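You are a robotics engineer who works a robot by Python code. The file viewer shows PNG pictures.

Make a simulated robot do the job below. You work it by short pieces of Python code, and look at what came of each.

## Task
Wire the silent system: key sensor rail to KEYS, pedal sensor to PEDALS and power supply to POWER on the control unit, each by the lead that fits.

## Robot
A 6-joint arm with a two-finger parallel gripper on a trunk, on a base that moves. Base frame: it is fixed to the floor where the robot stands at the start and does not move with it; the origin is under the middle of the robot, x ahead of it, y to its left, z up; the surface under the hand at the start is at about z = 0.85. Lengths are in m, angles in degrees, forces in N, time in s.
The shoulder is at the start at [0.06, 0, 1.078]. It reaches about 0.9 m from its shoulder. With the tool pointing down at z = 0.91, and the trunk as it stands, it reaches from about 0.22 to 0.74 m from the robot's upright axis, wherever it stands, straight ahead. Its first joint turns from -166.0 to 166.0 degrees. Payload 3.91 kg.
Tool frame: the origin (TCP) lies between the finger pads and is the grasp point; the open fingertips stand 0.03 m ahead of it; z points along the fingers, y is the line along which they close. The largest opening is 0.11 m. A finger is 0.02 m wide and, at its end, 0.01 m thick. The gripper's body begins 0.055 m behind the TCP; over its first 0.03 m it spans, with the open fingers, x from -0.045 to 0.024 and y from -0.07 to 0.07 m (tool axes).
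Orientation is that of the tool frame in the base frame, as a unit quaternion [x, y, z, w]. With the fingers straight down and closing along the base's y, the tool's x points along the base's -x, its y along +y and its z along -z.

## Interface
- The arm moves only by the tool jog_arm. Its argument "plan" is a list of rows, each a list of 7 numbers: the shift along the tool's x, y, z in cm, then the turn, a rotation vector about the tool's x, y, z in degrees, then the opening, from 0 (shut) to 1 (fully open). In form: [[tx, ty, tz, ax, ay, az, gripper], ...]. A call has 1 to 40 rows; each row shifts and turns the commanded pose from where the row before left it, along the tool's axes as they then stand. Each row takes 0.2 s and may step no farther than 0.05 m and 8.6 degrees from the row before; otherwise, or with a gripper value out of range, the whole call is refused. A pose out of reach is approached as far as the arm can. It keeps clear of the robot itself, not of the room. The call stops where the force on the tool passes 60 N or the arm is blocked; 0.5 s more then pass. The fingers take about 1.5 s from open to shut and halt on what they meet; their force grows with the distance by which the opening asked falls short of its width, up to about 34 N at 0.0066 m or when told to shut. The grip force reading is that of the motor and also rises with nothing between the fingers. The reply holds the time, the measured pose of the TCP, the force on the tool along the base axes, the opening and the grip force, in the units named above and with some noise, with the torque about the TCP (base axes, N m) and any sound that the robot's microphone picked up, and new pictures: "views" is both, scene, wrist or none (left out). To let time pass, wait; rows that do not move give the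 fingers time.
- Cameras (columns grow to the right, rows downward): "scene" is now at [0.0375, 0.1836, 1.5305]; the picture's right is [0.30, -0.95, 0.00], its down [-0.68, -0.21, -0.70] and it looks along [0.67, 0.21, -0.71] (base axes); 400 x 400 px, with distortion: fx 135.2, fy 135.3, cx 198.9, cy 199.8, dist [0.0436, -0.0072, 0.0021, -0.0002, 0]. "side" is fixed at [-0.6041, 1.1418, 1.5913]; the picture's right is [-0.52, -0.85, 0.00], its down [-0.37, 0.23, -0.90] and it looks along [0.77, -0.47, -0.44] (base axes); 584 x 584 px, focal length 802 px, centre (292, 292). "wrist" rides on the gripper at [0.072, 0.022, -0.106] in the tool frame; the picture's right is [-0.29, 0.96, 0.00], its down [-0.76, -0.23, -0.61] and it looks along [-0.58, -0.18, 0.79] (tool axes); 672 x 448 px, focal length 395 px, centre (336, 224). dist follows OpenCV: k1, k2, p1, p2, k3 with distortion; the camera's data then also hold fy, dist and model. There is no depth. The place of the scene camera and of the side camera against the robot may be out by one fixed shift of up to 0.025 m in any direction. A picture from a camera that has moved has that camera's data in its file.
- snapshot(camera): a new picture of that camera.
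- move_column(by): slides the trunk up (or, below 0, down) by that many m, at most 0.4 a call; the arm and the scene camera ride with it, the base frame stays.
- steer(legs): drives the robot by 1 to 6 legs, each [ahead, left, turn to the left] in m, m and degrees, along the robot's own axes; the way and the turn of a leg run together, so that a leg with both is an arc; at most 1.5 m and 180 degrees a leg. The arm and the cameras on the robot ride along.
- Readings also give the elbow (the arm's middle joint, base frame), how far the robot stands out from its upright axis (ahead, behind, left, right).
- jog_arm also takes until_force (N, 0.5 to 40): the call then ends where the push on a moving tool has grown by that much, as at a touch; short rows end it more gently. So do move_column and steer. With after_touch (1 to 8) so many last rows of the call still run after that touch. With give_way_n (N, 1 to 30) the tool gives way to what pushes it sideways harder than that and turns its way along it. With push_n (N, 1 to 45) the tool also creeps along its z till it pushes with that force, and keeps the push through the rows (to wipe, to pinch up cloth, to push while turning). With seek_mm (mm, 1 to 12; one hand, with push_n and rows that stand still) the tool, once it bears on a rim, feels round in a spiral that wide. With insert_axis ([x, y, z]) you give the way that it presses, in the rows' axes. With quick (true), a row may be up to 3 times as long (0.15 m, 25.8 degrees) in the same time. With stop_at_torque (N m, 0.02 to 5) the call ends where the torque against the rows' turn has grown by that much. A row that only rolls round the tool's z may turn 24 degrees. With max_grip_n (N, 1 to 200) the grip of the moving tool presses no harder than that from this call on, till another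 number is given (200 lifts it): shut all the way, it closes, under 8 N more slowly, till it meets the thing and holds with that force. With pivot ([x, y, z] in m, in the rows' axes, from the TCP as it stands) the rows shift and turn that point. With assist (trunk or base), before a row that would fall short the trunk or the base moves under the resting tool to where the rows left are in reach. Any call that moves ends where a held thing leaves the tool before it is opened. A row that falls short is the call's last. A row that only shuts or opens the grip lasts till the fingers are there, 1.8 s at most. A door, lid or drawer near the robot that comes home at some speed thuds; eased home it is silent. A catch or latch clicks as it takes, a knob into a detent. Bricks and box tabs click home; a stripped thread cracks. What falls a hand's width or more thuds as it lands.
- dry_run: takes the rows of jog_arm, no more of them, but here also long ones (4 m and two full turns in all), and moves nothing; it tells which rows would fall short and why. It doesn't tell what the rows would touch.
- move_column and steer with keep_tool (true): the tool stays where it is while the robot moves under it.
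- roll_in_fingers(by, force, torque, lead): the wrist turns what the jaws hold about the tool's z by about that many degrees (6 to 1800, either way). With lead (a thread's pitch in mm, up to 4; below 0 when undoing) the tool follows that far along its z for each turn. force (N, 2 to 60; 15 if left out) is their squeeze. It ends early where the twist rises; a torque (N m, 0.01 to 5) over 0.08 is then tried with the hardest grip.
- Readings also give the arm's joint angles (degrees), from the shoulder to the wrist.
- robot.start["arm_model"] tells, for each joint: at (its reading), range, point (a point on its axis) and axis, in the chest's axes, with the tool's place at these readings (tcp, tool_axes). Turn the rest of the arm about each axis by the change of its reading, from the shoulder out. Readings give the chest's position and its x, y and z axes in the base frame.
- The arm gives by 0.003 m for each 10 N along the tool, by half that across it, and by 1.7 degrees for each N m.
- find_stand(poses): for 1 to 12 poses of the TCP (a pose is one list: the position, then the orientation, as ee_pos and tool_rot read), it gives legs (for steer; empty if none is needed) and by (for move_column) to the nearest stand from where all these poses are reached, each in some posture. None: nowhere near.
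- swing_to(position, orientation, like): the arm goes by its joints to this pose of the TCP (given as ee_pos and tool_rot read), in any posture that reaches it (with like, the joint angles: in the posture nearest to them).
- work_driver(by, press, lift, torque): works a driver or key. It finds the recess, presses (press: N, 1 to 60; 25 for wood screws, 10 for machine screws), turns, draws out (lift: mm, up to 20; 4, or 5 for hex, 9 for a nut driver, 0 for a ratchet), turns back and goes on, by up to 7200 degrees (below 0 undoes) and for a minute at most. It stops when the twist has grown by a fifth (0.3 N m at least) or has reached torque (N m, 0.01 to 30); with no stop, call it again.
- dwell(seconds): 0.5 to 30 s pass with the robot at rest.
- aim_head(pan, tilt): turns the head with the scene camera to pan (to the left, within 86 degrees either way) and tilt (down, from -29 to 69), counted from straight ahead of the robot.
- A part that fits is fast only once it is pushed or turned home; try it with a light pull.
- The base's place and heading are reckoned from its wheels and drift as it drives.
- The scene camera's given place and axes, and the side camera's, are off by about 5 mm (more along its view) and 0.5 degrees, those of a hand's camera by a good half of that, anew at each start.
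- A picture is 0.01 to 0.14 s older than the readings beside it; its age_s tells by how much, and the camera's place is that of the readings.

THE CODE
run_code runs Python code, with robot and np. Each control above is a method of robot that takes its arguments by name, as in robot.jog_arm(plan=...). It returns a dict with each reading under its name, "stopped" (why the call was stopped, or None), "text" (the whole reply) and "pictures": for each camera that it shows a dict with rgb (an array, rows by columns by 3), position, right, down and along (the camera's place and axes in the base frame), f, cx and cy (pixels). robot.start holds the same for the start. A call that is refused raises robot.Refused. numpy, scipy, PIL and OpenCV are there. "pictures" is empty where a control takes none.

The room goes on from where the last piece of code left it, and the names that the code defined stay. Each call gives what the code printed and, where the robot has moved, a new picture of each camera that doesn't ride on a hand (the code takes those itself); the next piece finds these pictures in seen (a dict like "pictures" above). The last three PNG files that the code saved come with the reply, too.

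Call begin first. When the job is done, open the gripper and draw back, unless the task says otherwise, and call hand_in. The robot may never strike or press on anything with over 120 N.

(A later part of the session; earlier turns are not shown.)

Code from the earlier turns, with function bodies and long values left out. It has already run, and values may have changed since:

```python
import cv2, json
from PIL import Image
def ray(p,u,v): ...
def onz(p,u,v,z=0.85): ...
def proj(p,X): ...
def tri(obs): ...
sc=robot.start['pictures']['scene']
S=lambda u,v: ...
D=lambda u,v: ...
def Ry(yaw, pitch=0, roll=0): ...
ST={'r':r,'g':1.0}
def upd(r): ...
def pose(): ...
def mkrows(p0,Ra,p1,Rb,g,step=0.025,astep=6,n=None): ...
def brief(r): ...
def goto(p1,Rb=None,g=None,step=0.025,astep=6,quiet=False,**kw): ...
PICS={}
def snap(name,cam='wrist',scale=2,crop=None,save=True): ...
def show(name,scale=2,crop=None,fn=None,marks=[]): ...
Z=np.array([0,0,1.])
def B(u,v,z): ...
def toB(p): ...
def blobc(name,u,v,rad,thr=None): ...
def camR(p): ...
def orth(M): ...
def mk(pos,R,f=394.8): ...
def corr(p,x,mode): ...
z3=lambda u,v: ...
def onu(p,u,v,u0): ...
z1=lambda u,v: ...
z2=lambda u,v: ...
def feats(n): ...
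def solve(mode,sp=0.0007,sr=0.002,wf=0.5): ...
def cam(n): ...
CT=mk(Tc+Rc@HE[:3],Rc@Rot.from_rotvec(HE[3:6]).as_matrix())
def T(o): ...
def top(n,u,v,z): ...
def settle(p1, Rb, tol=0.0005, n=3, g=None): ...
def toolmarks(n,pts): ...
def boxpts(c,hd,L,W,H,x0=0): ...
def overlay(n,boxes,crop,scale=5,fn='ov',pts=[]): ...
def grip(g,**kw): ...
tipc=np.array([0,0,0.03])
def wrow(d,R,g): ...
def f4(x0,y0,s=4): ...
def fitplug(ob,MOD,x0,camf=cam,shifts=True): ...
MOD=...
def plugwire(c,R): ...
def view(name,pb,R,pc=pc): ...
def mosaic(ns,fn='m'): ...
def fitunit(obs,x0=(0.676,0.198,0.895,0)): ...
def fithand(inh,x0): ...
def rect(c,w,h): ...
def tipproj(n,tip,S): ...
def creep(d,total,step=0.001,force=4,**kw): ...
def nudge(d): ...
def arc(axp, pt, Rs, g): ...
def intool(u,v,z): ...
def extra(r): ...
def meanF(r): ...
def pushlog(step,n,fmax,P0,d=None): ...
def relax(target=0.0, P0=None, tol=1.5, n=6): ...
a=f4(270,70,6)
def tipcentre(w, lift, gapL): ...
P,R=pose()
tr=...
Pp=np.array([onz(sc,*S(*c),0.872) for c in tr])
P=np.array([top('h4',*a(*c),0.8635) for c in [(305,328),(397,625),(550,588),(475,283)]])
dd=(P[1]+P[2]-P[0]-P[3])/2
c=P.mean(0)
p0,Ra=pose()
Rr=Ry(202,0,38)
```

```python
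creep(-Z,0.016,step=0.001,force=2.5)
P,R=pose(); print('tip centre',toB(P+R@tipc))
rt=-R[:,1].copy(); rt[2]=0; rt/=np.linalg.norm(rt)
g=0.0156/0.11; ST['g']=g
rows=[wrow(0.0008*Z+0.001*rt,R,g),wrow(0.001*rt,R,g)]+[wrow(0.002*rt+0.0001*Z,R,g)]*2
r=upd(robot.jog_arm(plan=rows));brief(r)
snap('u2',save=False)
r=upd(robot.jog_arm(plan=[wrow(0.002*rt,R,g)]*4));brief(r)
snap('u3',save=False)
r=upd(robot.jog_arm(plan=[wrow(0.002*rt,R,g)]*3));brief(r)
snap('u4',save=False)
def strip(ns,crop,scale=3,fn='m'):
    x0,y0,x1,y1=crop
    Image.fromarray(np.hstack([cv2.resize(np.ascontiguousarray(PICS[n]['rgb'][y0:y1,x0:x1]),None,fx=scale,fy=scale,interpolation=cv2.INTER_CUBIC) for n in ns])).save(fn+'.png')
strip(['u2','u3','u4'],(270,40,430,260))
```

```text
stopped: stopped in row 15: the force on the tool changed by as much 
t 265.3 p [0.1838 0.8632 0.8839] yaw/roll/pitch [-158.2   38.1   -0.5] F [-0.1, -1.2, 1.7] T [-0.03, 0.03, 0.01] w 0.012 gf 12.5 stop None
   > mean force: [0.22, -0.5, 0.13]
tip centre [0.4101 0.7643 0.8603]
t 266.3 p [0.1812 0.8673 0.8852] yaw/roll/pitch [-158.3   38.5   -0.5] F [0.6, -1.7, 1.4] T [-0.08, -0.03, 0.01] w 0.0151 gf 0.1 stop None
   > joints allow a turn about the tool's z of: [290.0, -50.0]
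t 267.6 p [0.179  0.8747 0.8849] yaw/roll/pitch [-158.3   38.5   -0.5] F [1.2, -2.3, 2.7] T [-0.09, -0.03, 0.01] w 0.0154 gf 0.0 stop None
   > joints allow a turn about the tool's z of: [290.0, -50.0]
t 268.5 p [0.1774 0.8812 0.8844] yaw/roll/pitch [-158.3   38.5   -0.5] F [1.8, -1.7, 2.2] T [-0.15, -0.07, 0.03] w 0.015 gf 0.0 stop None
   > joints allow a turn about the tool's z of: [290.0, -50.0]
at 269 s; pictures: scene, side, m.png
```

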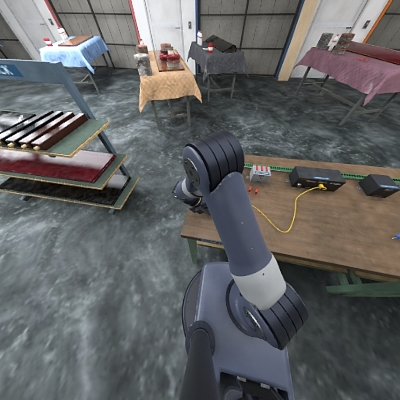

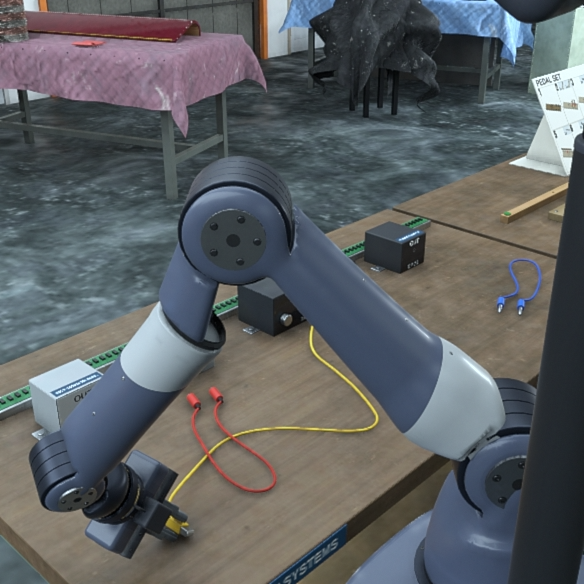

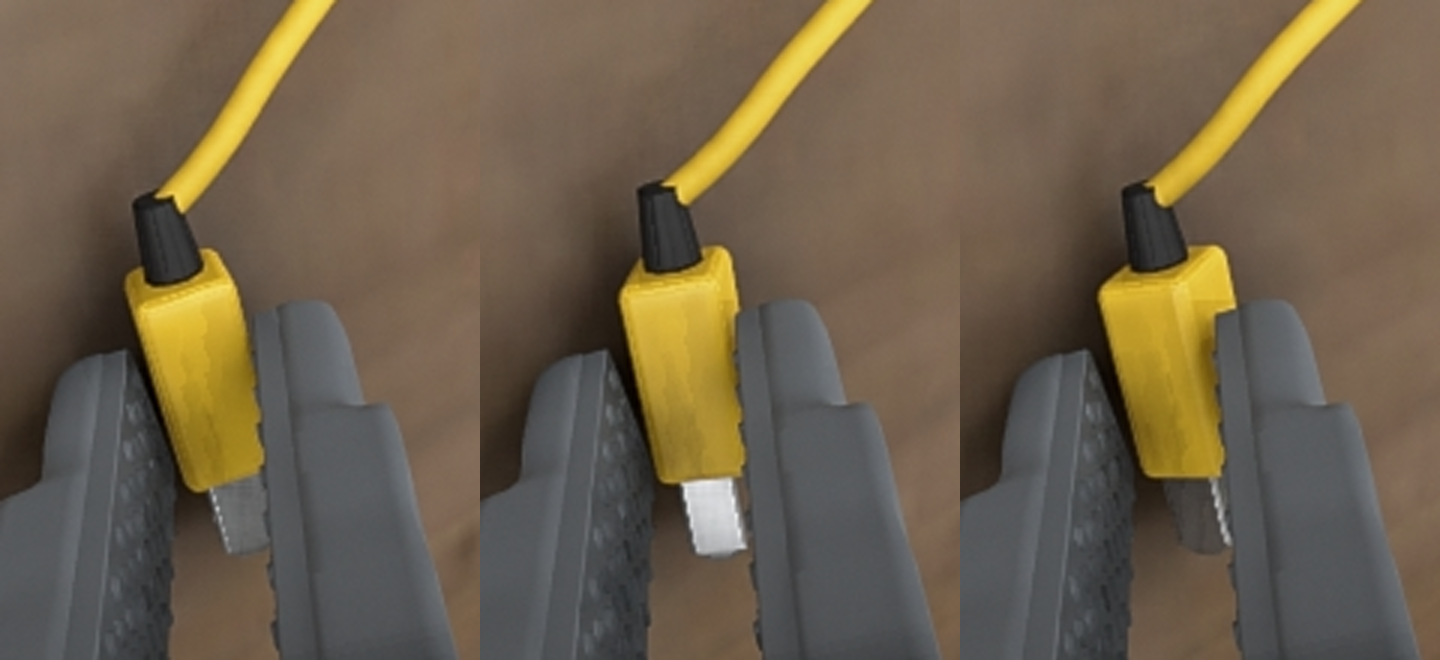

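```python
P,R=pose()
r=upd(robot.jog_arm(plan=[wrow(0.002*rt,R,g)]*3));brief(r)
snap('u5',save=False)
r=upd(robot.jog_arm(plan=[wrow(0.002*rt,R,g)]*3));brief(r)
snap('u6',save=False)
r=upd(robot.jog_arm(plan=[wrow(0.001*rt+0.001*Z,R,g)]*5));brief(r)
snap('u7',save=False)
strip(['u5','u6','u7'],(270,40,430,260))
goto(pose()[0]+0.03*Z,step=0.006,quiet=True)
goto(B(0.41,0.785,0.925),Ry(190),g=0.3,step=0.015)
upd(robot.dwell(seconds=1))
snap('u8',scale=4,crop=(230,20,450,240))
```

```text
t 269.5 p [0.1754 0.8863 0.8839] yaw/roll/pitch [-158.1   38.5   -0.3] F [1.3, -3.2, 2.8] T [-0.11, 0.0, 0.02] w 0.0149 gf 0.0 stop None
   > joints allow a turn about the tool's z of: [290.0, -50.0]
t 270.3 p [0.1715 0.8926 0.8848] yaw/roll/pitch [-158.3   38.4   -0.5] F [1.0, -1.9, 2.9] T [-0.09, -0.07, 0.0] w 0.0149 gf 0.1 stop None
   > joints allow a turn about the tool's z of: [290.0, -50.0]
t 271.7 p [0.17   0.8966 0.8898] yaw/roll/pitch [-158.4   38.3   -0.7] F [0.1, -0.1, 0.0] T [0.02, -0.03, 0.04] w 0.0152 gf 0.1 stop None
   > joints allow a turn about the tool's z of: [290.0, -50.0]
t 275.1 p [0.1852 0.8657 0.9257] yaw/roll/pitch [-169.9   -0.1    0.2] F [0.0, 0.8, 1.2] T [0.01, -0.03, -0.01] w 0.0332 gf 0.1 stop None
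   > joints allow a turn about the tool's z of: [320.0, -20.0]
at 276 s; pictures: scene, side, m.png, u8.png
```

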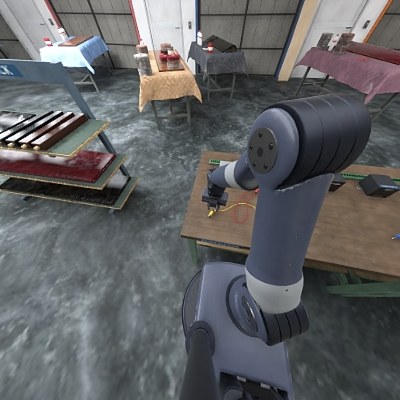

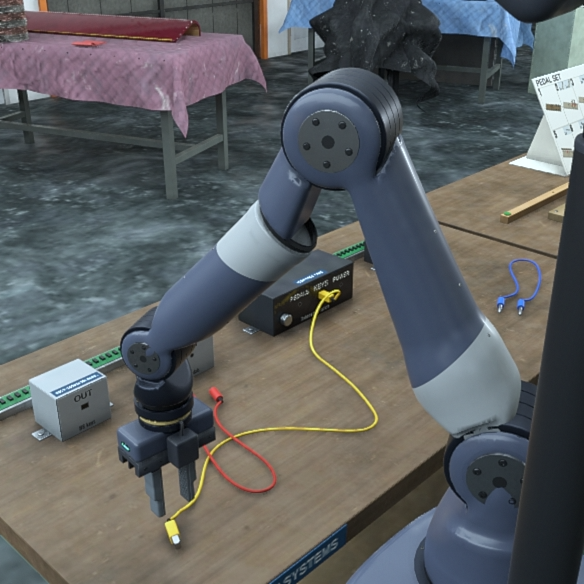

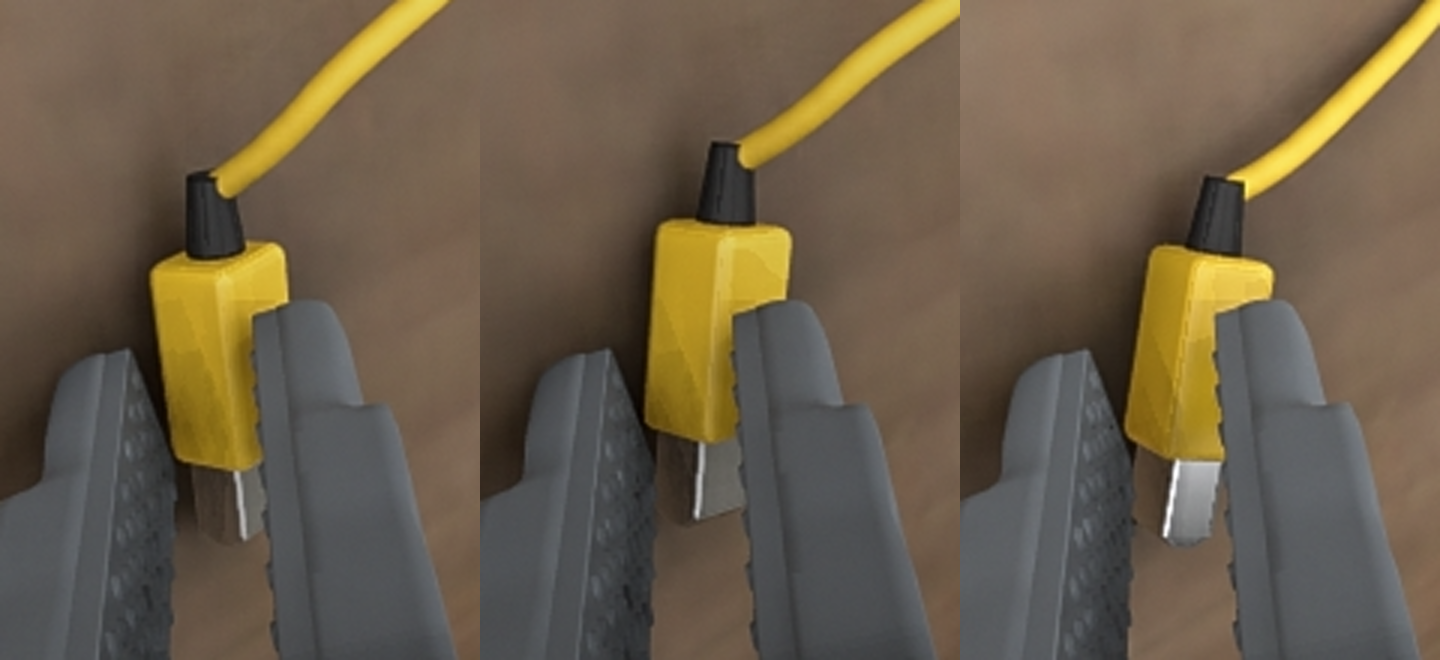

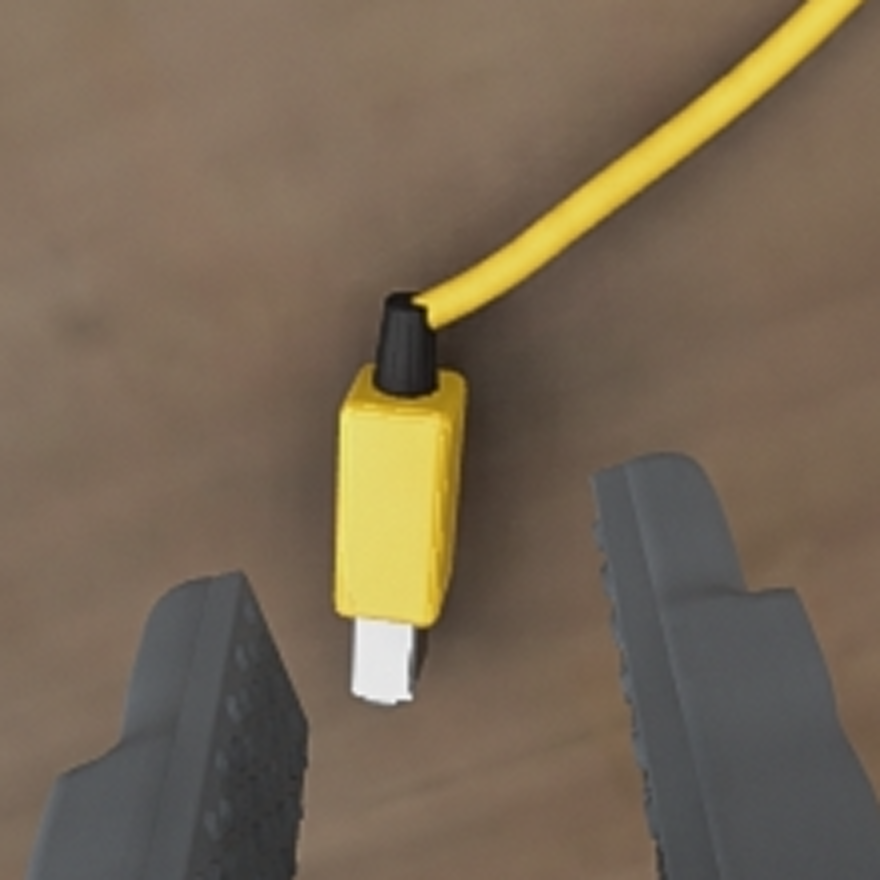

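```python
goto(B(0.41,0.785,0.915),Ry(145),step=0.015,astep=8,quiet=True); upd(robot.dwell(seconds=0.5)); snap('u9',scale=4,crop=(230,20,450,240))
goto(B(0.405,0.785,0.915),Ry(173,0,-20),step=0.015,astep=8,quiet=True); upd(robot.dwell(seconds=0.5)); snap('u10',scale=4,crop=(230,20,450,240))
```

```text
at 280 s; pictures: scene, side, u9.png, u10.png
```

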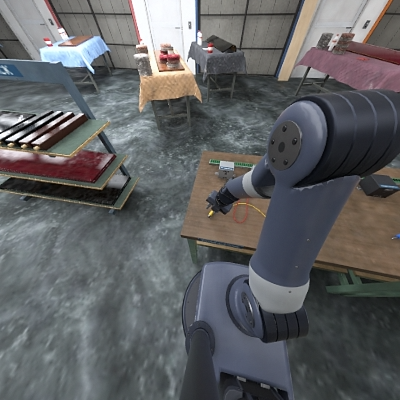

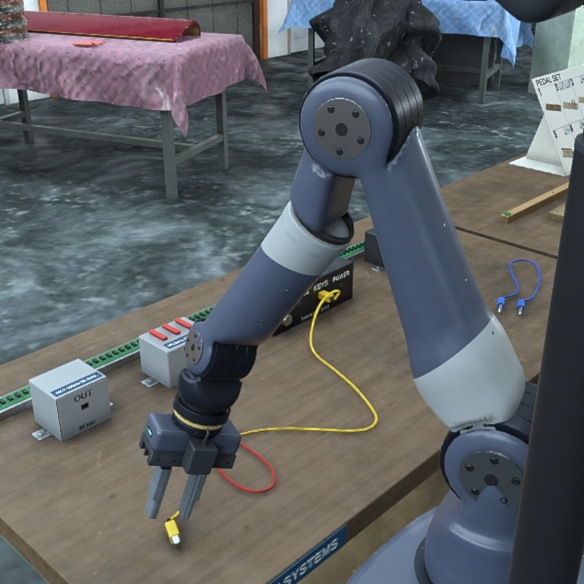

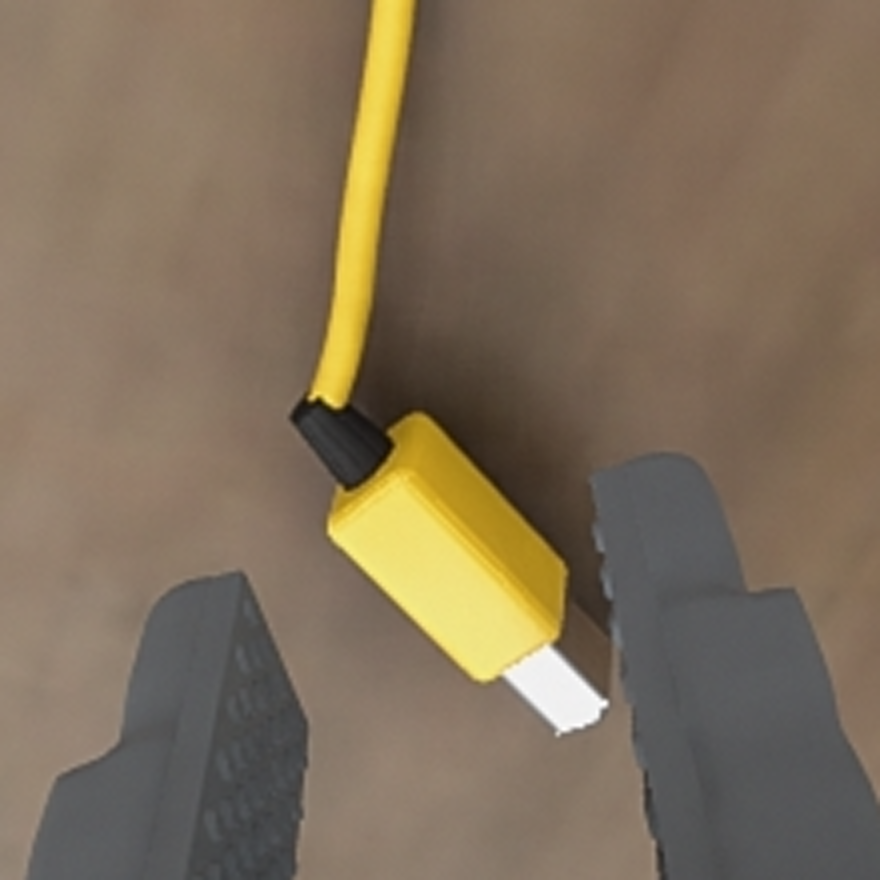

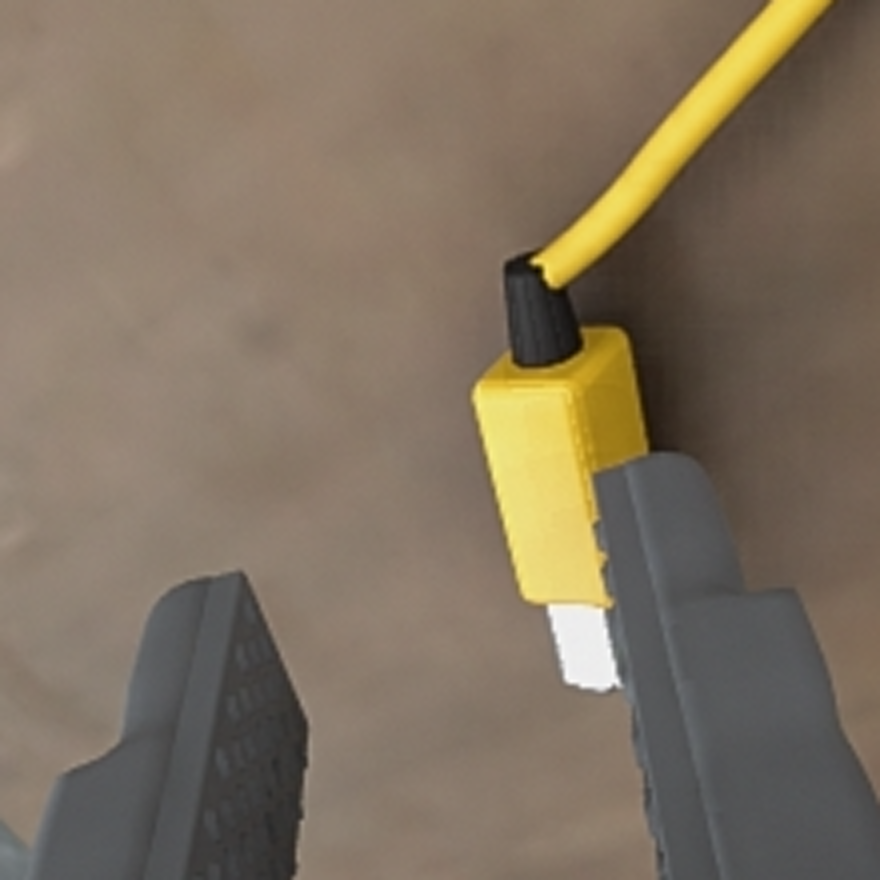

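```python
a=f4(230,20)
ob={'rr':[('u8',a(341,410)),('u9',a(329,527)),('u10',a(474,393))],'rl':[('u8',a(445,418)),('u9',a(400,475)),('u10',a(573,393))],
'fl':[('u8',a(435,622)),('u9',a(558,635)),],'fr':[('u8',a(337,610)),('u9',a(482,682)),('u10',a(526,600))],
'tl':[('u8',a(411,700)),('u9',a(609,706))],'tr':[('u8',a(353,692)),('u9',a(559,736)),('u10',a(566,683))],
'rel':[('u8',a(405,300)),('u9',a(305,408)),('u10',a(526,264))],'rb':[('u8',a(465,376)),('u9',a(420,412)),('u10',a(625,330))],'fb':[('u9',a(568,572))]}
c2,e2=fitplug(ob,MOD,np.r_[B(.40,.78,.858),173,0,10])
hd=e2[0]; ex=np.array([np.cos(np.radians(hd)),np.sin(np.radians(hd)),0]); el=np.array([-ex[1],ex[0],0])
Rg=Ry(hd)
w=0.026
cen=c2-0.003*ex; cen[2]=0.8497
goto(cen+0.065*Z,Rg,g=w/0.11,step=0.01,quiet=True)
settle(cen+0.040*Z,Rg,tol=0.0008,n=2)
creep(-Z,0.013,step=0.001,force=2.5)
snap('v1',scale=5,crop=(260,90,440,270))
```

```text
centre [0.4066 0.79   0.8608] yaw,pitch(down),roll [171.4811  -3.9679   8.7415] rms 0.9862940853614002
at [0.4106 0.7897 0.8895] err mm [ 1.2  0.9 -0.2] ang [-0.12 -0.11 -0.09] F [0.6, 0.3, -0.4] w 0.0255
stopped: stopped in row 12: the force on the tool changed by as much 
t 287.8 p [0.1831 0.8693 0.8799] yaw/roll/pitch [171.5   0.1  -0. ] F [-1.6, -0.8, 0.9] T [0.0, 0.02, 0.02] w 0.0254 gf 0.1 stop None
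   > mean force: [-0.98, -0.12, 1.44]
at 288 s; pictures: scene, side, v1.png
```

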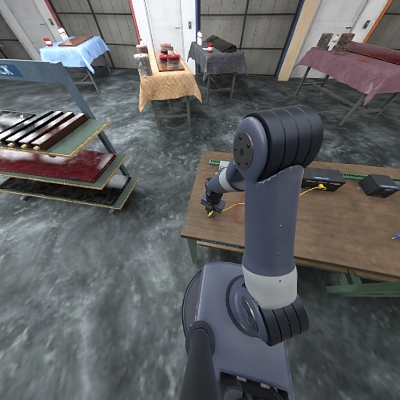

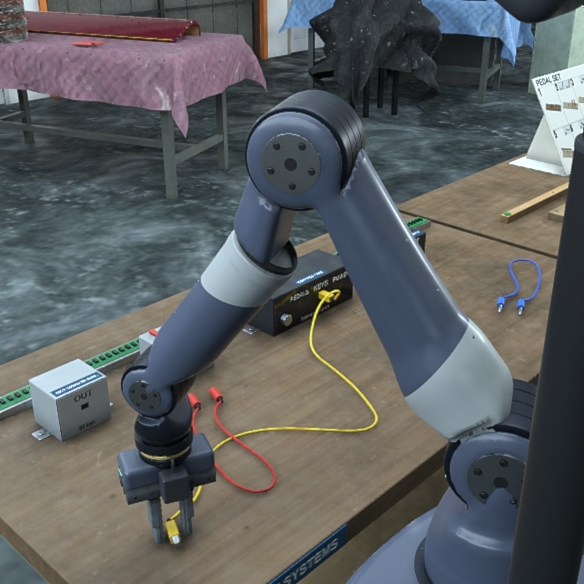

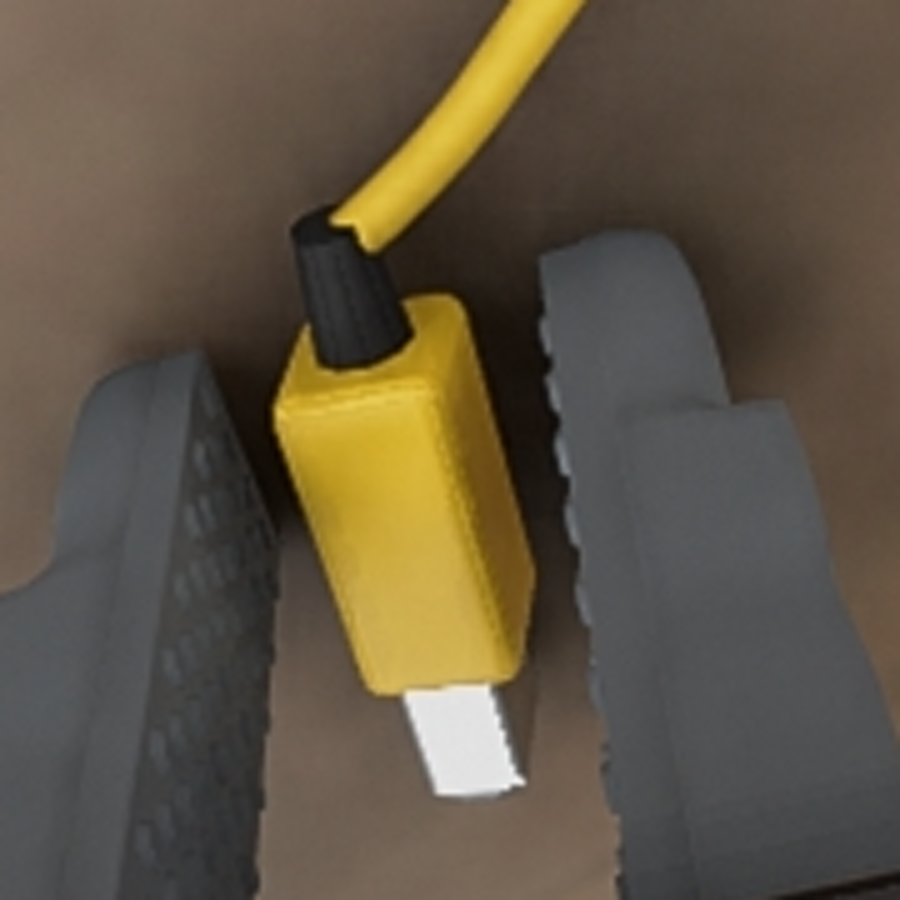

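```python
P,R=pose(); g=ST['g']; rt=-el
r=upd(robot.jog_arm(plan=[wrow(0.0002*Z+0.001*rt,R,g)]*2+[wrow(0.0015*rt,R,g)]*4));brief(r)
snap('v2',save=False)
r=upd(robot.jog_arm(plan=[wrow(0.001*rt+0.0005*Z,R,g)]*5));brief(r)
snap('v3',save=False)
r=upd(robot.jog_arm(plan=[wrow(0.001*rt+0.0005*Z,R,g)]*5));brief(r)
snap('v4',save=False)
strip(['v2','v3','v4'],(280,100,420,270),scale=4)
```

```text
t 289.3 p [0.1853 0.8784 0.8809] yaw/roll/pitch [171.4   0.1  -0.1] F [0.9, -0.6, 0.2] T [0.04, 0.0, 0.01] w 0.0255 gf 0.1 stop None
   > joints allow a turn about the tool's z of: [300.0, -40.0]
t 290.7 p [0.1856 0.8825 0.8823] yaw/roll/pitch [171.4   0.1  -0. ] F [1.2, 0.1, -0.2] T [-0.01, 0.0, 0.0] w 0.0255 gf 0.0 stop None
   > joints allow a turn about the tool's z of: [300.0, -40.0]
t 292.0 p [0.1855 0.8886 0.8864] yaw/roll/pitch [171.4   0.1  -0.1] F [0.5, 0.2, 0.2] T [0.01, -0.01, -0.02] w 0.0255 gf 0.3 stop None
   > joints allow a turn about the tool's z of: [300.0, -40.0]
at 292 s; pictures: scene, side, m.png
```

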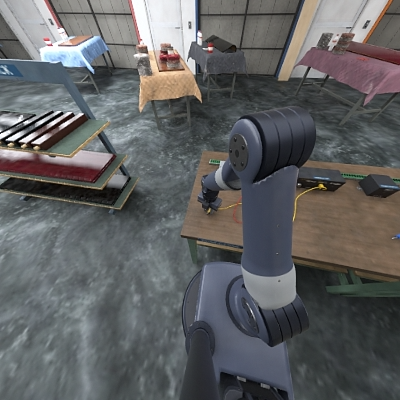

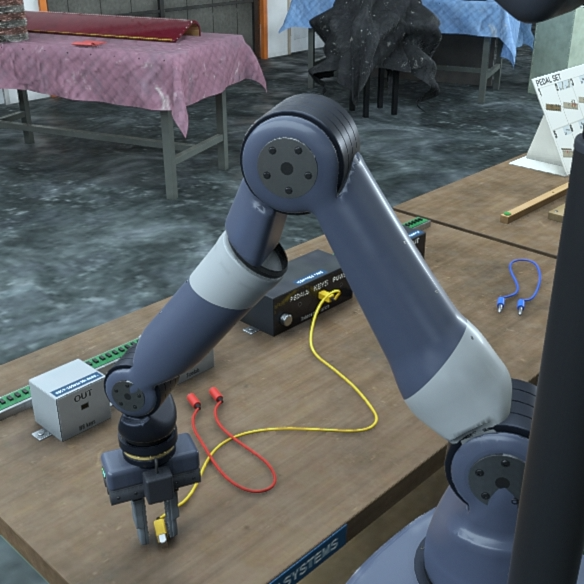

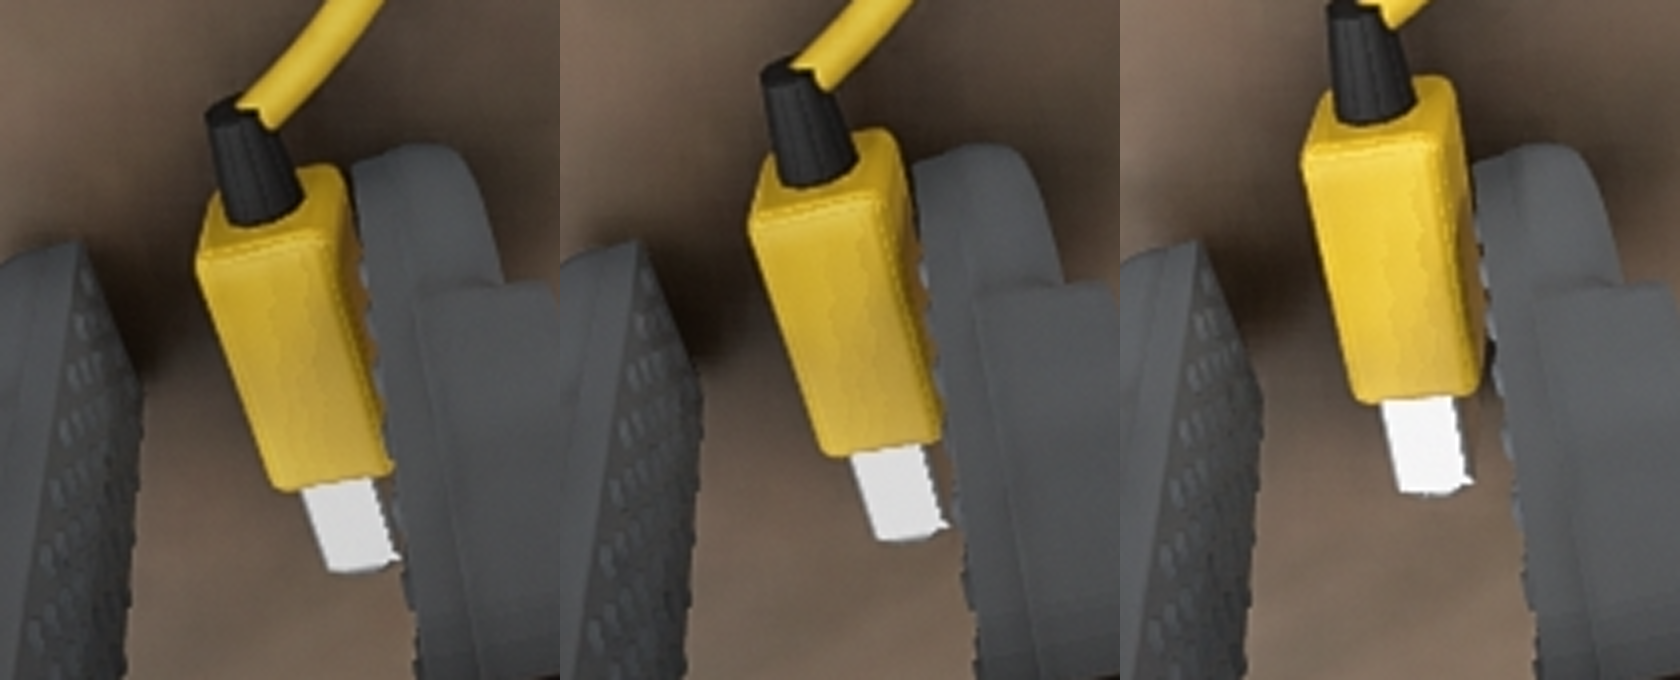

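```python
P,R=pose()
r=upd(robot.jog_arm(plan=[wrow(-0.002*rt-0.001*Z,R,g)]*3+[wrow(0*rt,R,g)]))
snap('v5',save=False)
grip(0.0,max_grip_n=12)
goto(pose()[0]+0.02*Z,step=0.006)
snap('v6',save=False)
strip(['v5','v6'],(280,90,420,270),scale=4)
r=upd(robot.aim_head(pan=85,tilt=65)); Image.fromarray(r['pictures']['scene']['rgb']).resize((900,900),Image.LANCZOS).save('a.png')
```

```text
t 294.9 p [0.1846 0.8819 0.8836] yaw/roll/pitch [171.4  -0.   -0.1] F [1.1, -0.2, 1.0] T [-0.03, 0.01, -0.05] w 0.0123 gf 9.8 stop None
   > mean force: [0.11, 0.15, 0.43]
   > joints allow a turn about the tool's z of: [300.0, -40.0]
t 296.2 p [0.1844 0.882  0.9017] yaw/roll/pitch [171.4  -0.   -0.1] F [0.4, -0.2, 0.1] T [0.0, -0.03, 0.04] w 0.0123 gf 10.2 stop None
   > joints allow a turn about the tool's z of: [300.0, -40.0]
at 298 s; pictures: scene, side, m.png, a.png
```

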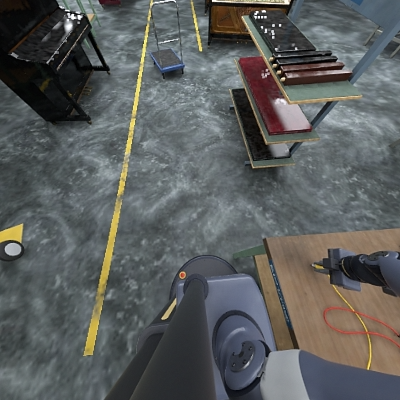

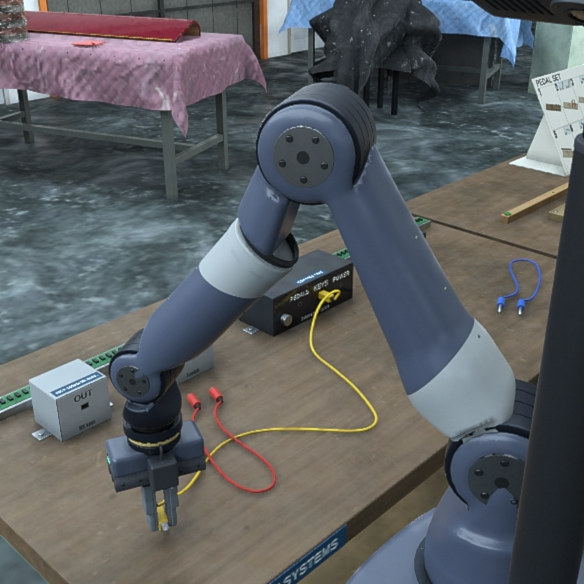

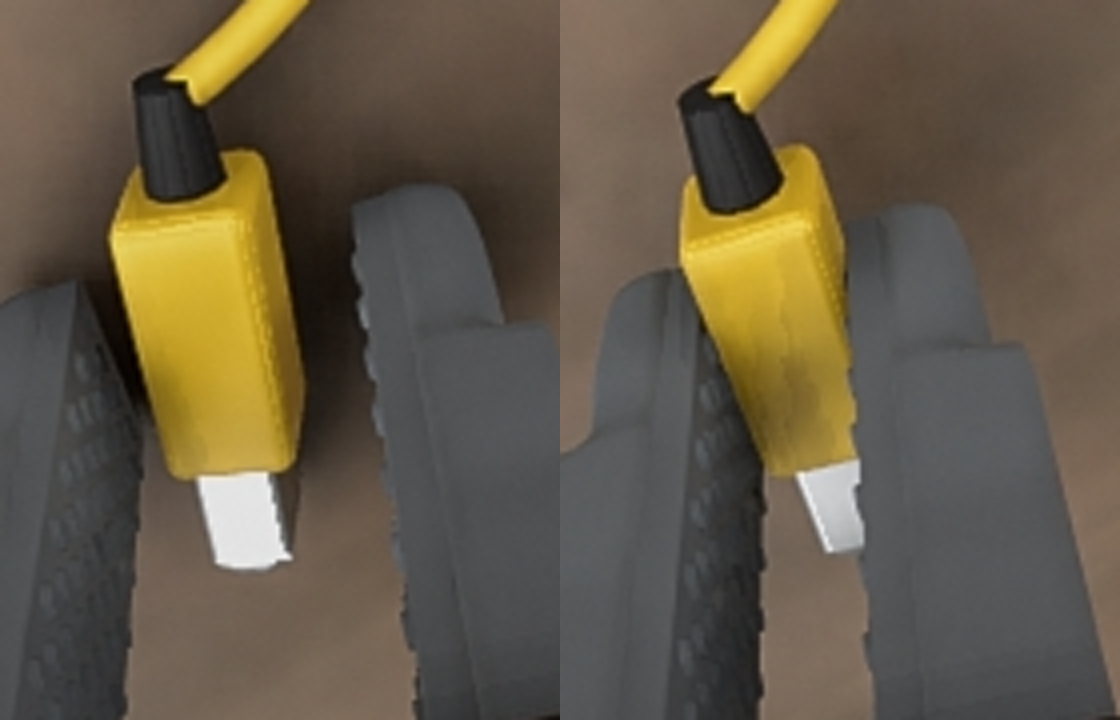

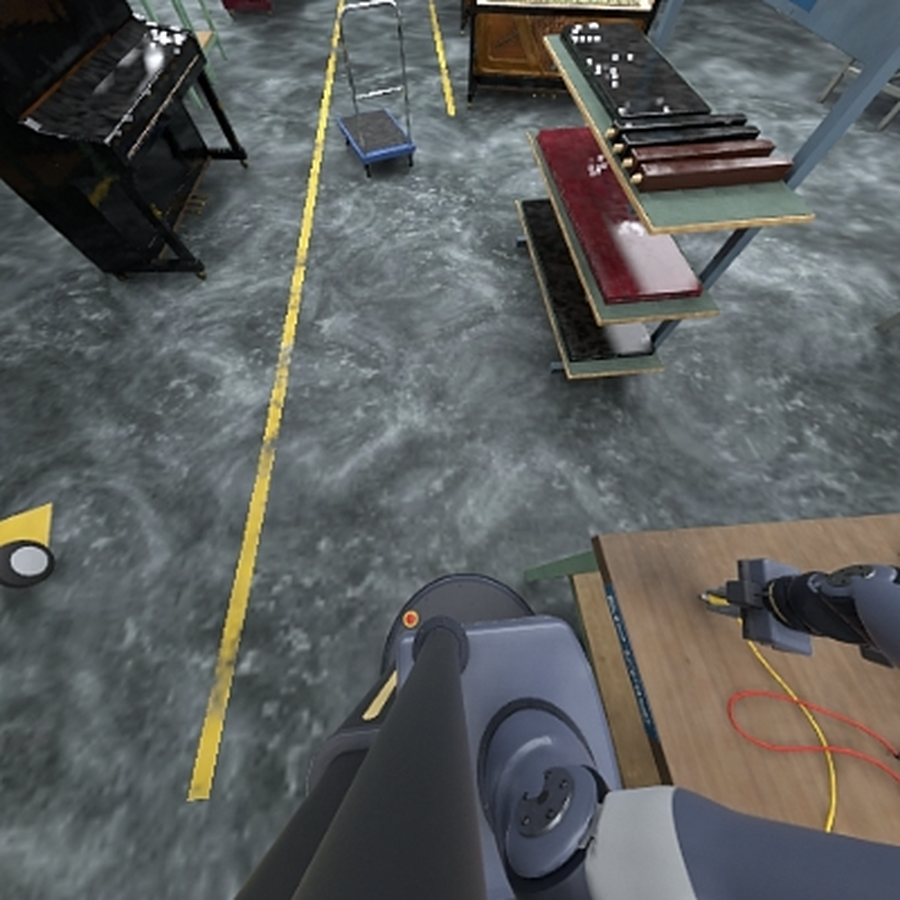

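```python
upd(robot.aim_head(pan=10,tilt=55))
r=upd(robot.steer(legs=[[-0.25,0,0]],keep_tool=True)); print(r['robot x, y, heading'],r['stopped'],toB(pose()[0]))
goto(B(0.33,0.78,0.90),Ry(125),step=0.008,astep=5,quiet=True)
goto(B(0.275,0.76,0.90),Ry(105.5),step=0.008,astep=5)
upd(robot.dwell(seconds=0.6)); snap('f1')
```

```text
[-0.4068, 0.5307, 15.4] None [0.4187 0.8    0.9015]
t 310.3 p [0.0611 0.807  0.8999] yaw/roll/pitch [105.8  -0.2  -0.1] F [-0.2, -0.5, -0.6] T [-0.01, 0.03, 0.03] w 0.0123 gf 10.5 stop None
   > joints allow a turn about the tool's z of: [240.0, -100.0]
at 311 s; pictures: scene, side, f1.png
```

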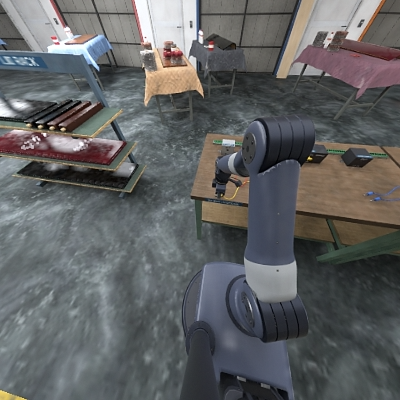

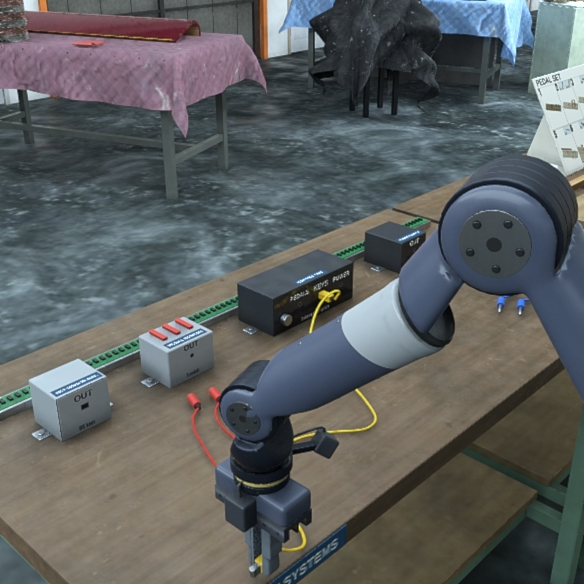

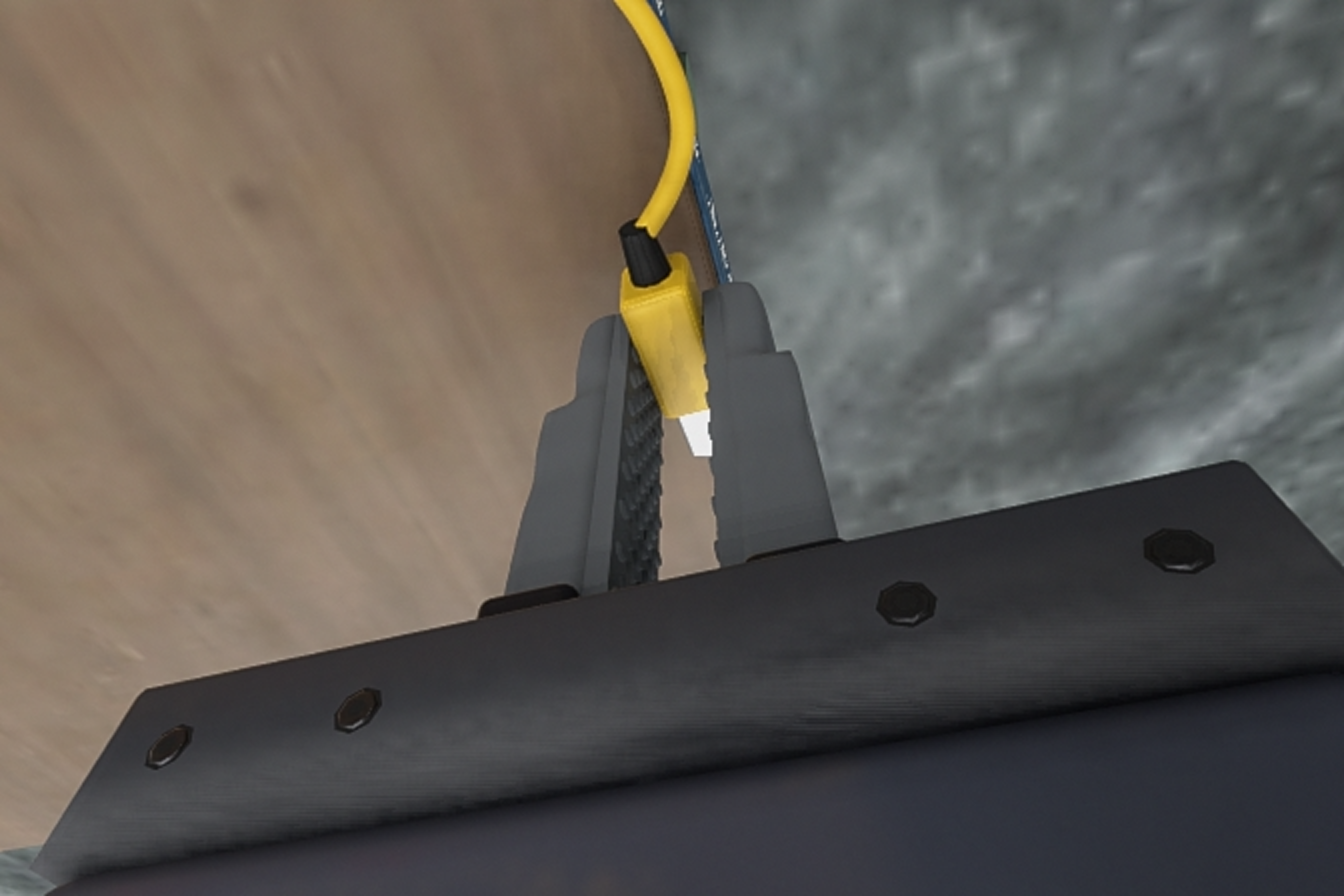

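```python
show('f1',7,(290,0,400,160),fn='z1')
goto(B(0.295,0.76,0.90),Ry(105.5),step=0.008,quiet=True)
upd(robot.dwell(seconds=0.6)); snap('f2')
```

```text
at 313 s; pictures: scene, side, z1.png, f2.png
```

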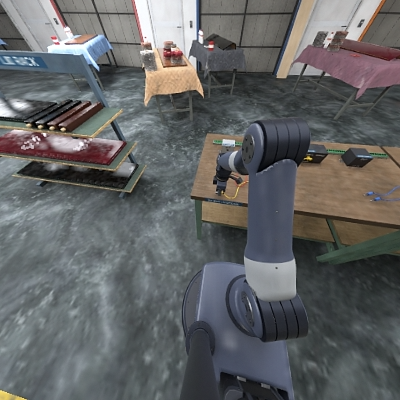

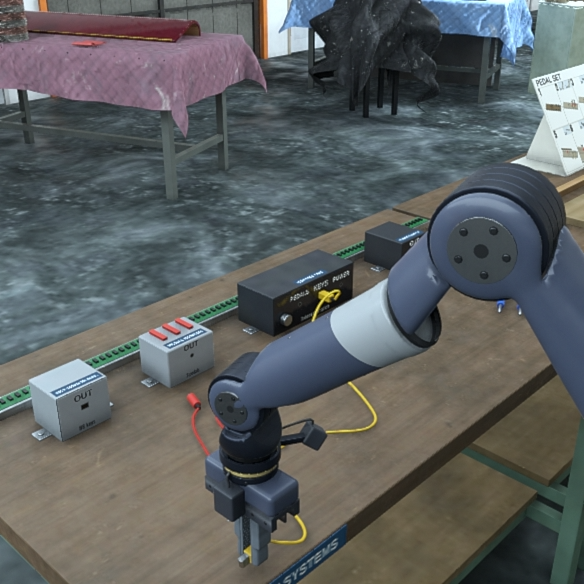

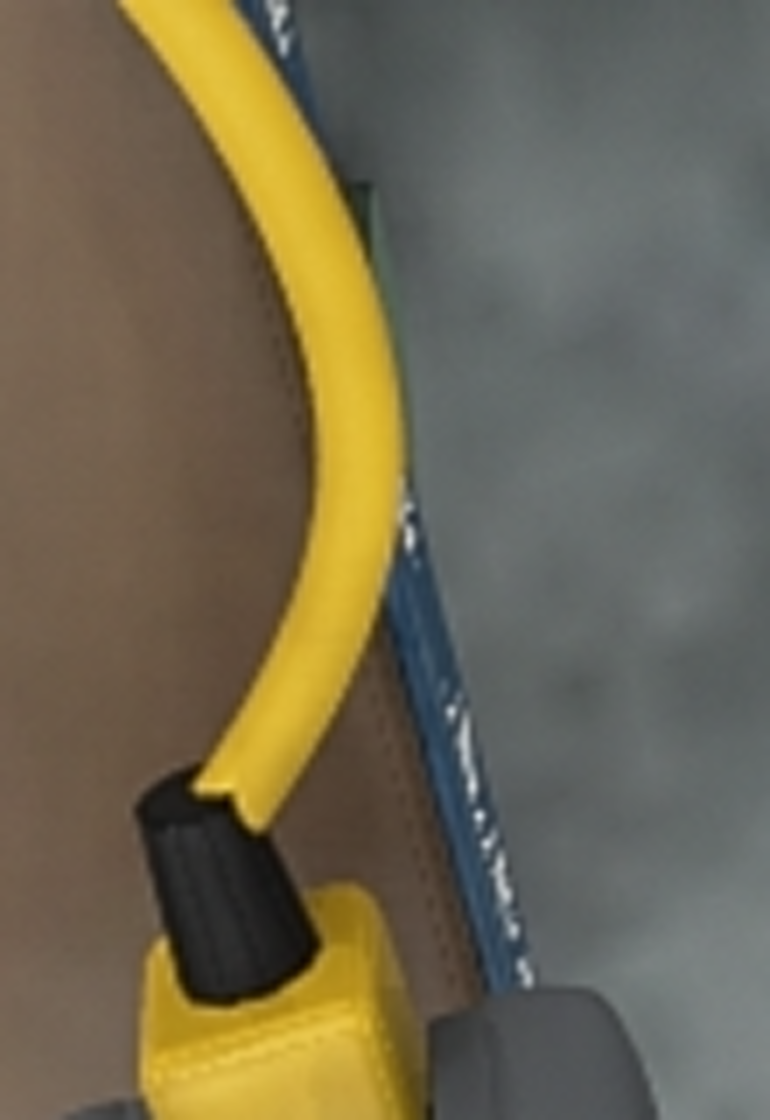

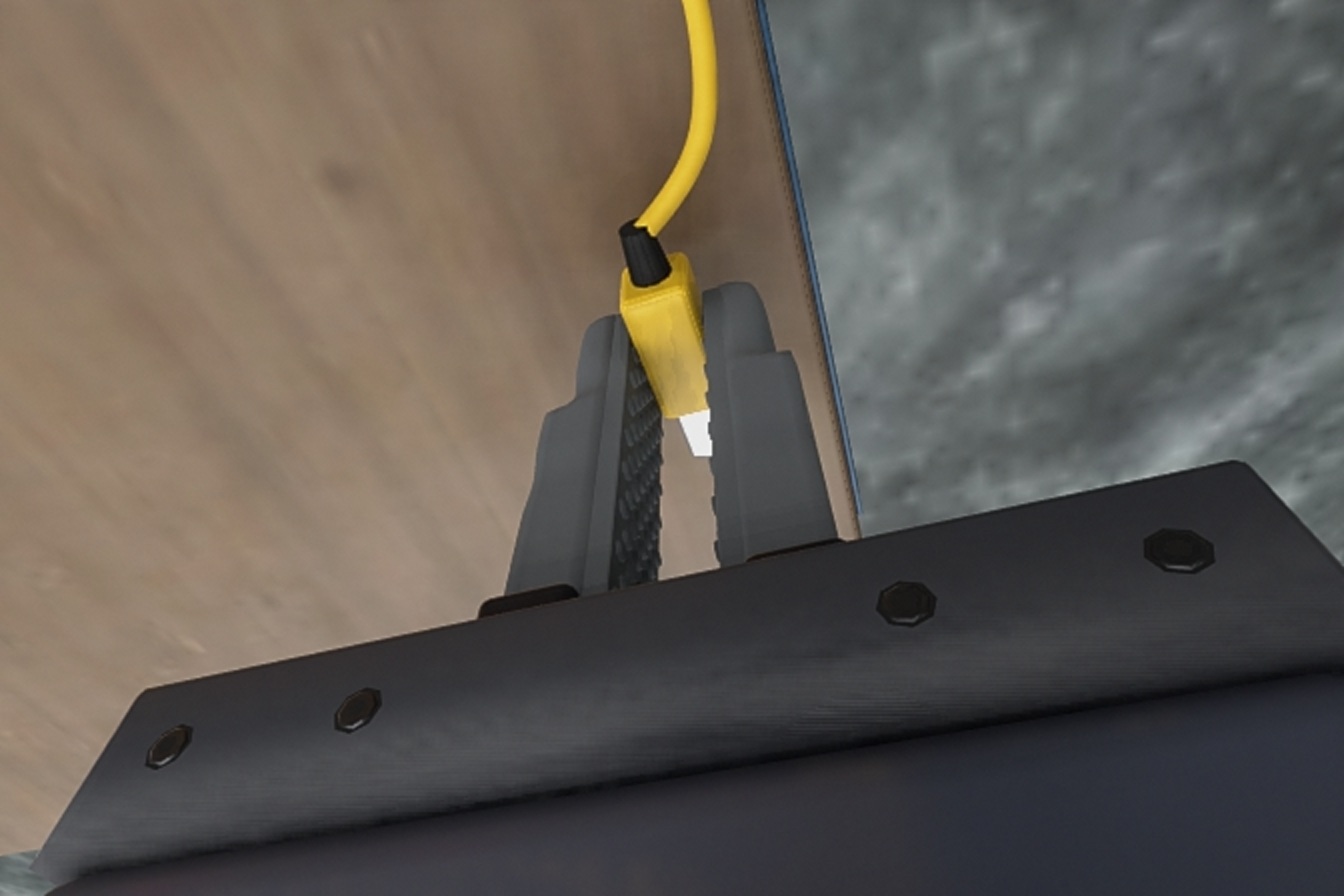

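```python
for c in [(757,0),(808,260),(858,513),(860,538)]: print('outer',top('f2',c[0]/2,c[1]/2,0.8485))
for c in [(748,0),(852,520)]: print('bevel',top('f2',c[0]/2,c[1]/2,0.85))
print(top('f1',290+487/7,990/7,0.8485),top('f1',290+388/7,610/7,0.8485))
def campose(n):
    c=cam(n); Rt=camR(c)@camR(CT).T; return c['position']-Rt@CT['position'],Rt
for n in ('f1','f2'): print(toB(campose(n)[0]),toB(PICS[n]['pose'][0]))
goto(B(0.278,0.76,0.89),Ry(105),step=0.006,quiet=True)
upd(robot.dwell(seconds=0.6)); snap('f3',scale=6,crop=(290,20,420,190))
print(toB(campose('f3')[0]),toB(PICS['f3']['pose'][0]))
```

```text
outer [0.2653 0.7093 0.8485]
outer [0.2661 0.7595 0.8485]
outer [0.2671 0.8346 0.8485]
outer [0.268  0.844  0.8485]
bevel [0.2669 0.7086 0.85  ]
bevel [0.2691 0.8352 0.85  ]
[0.2649 0.7596 0.8485] [0.2645 0.7356 0.8485]
[0.2731 0.7599 0.8997] [0.2747 0.7615 0.8997]
[0.2939 0.7586 0.9003] [0.2938 0.759  0.8991]
[0.2794 0.7583 0.8932] [0.278  0.7591 0.8925]
at 314 s; pictures: scene, side, f3.png
```

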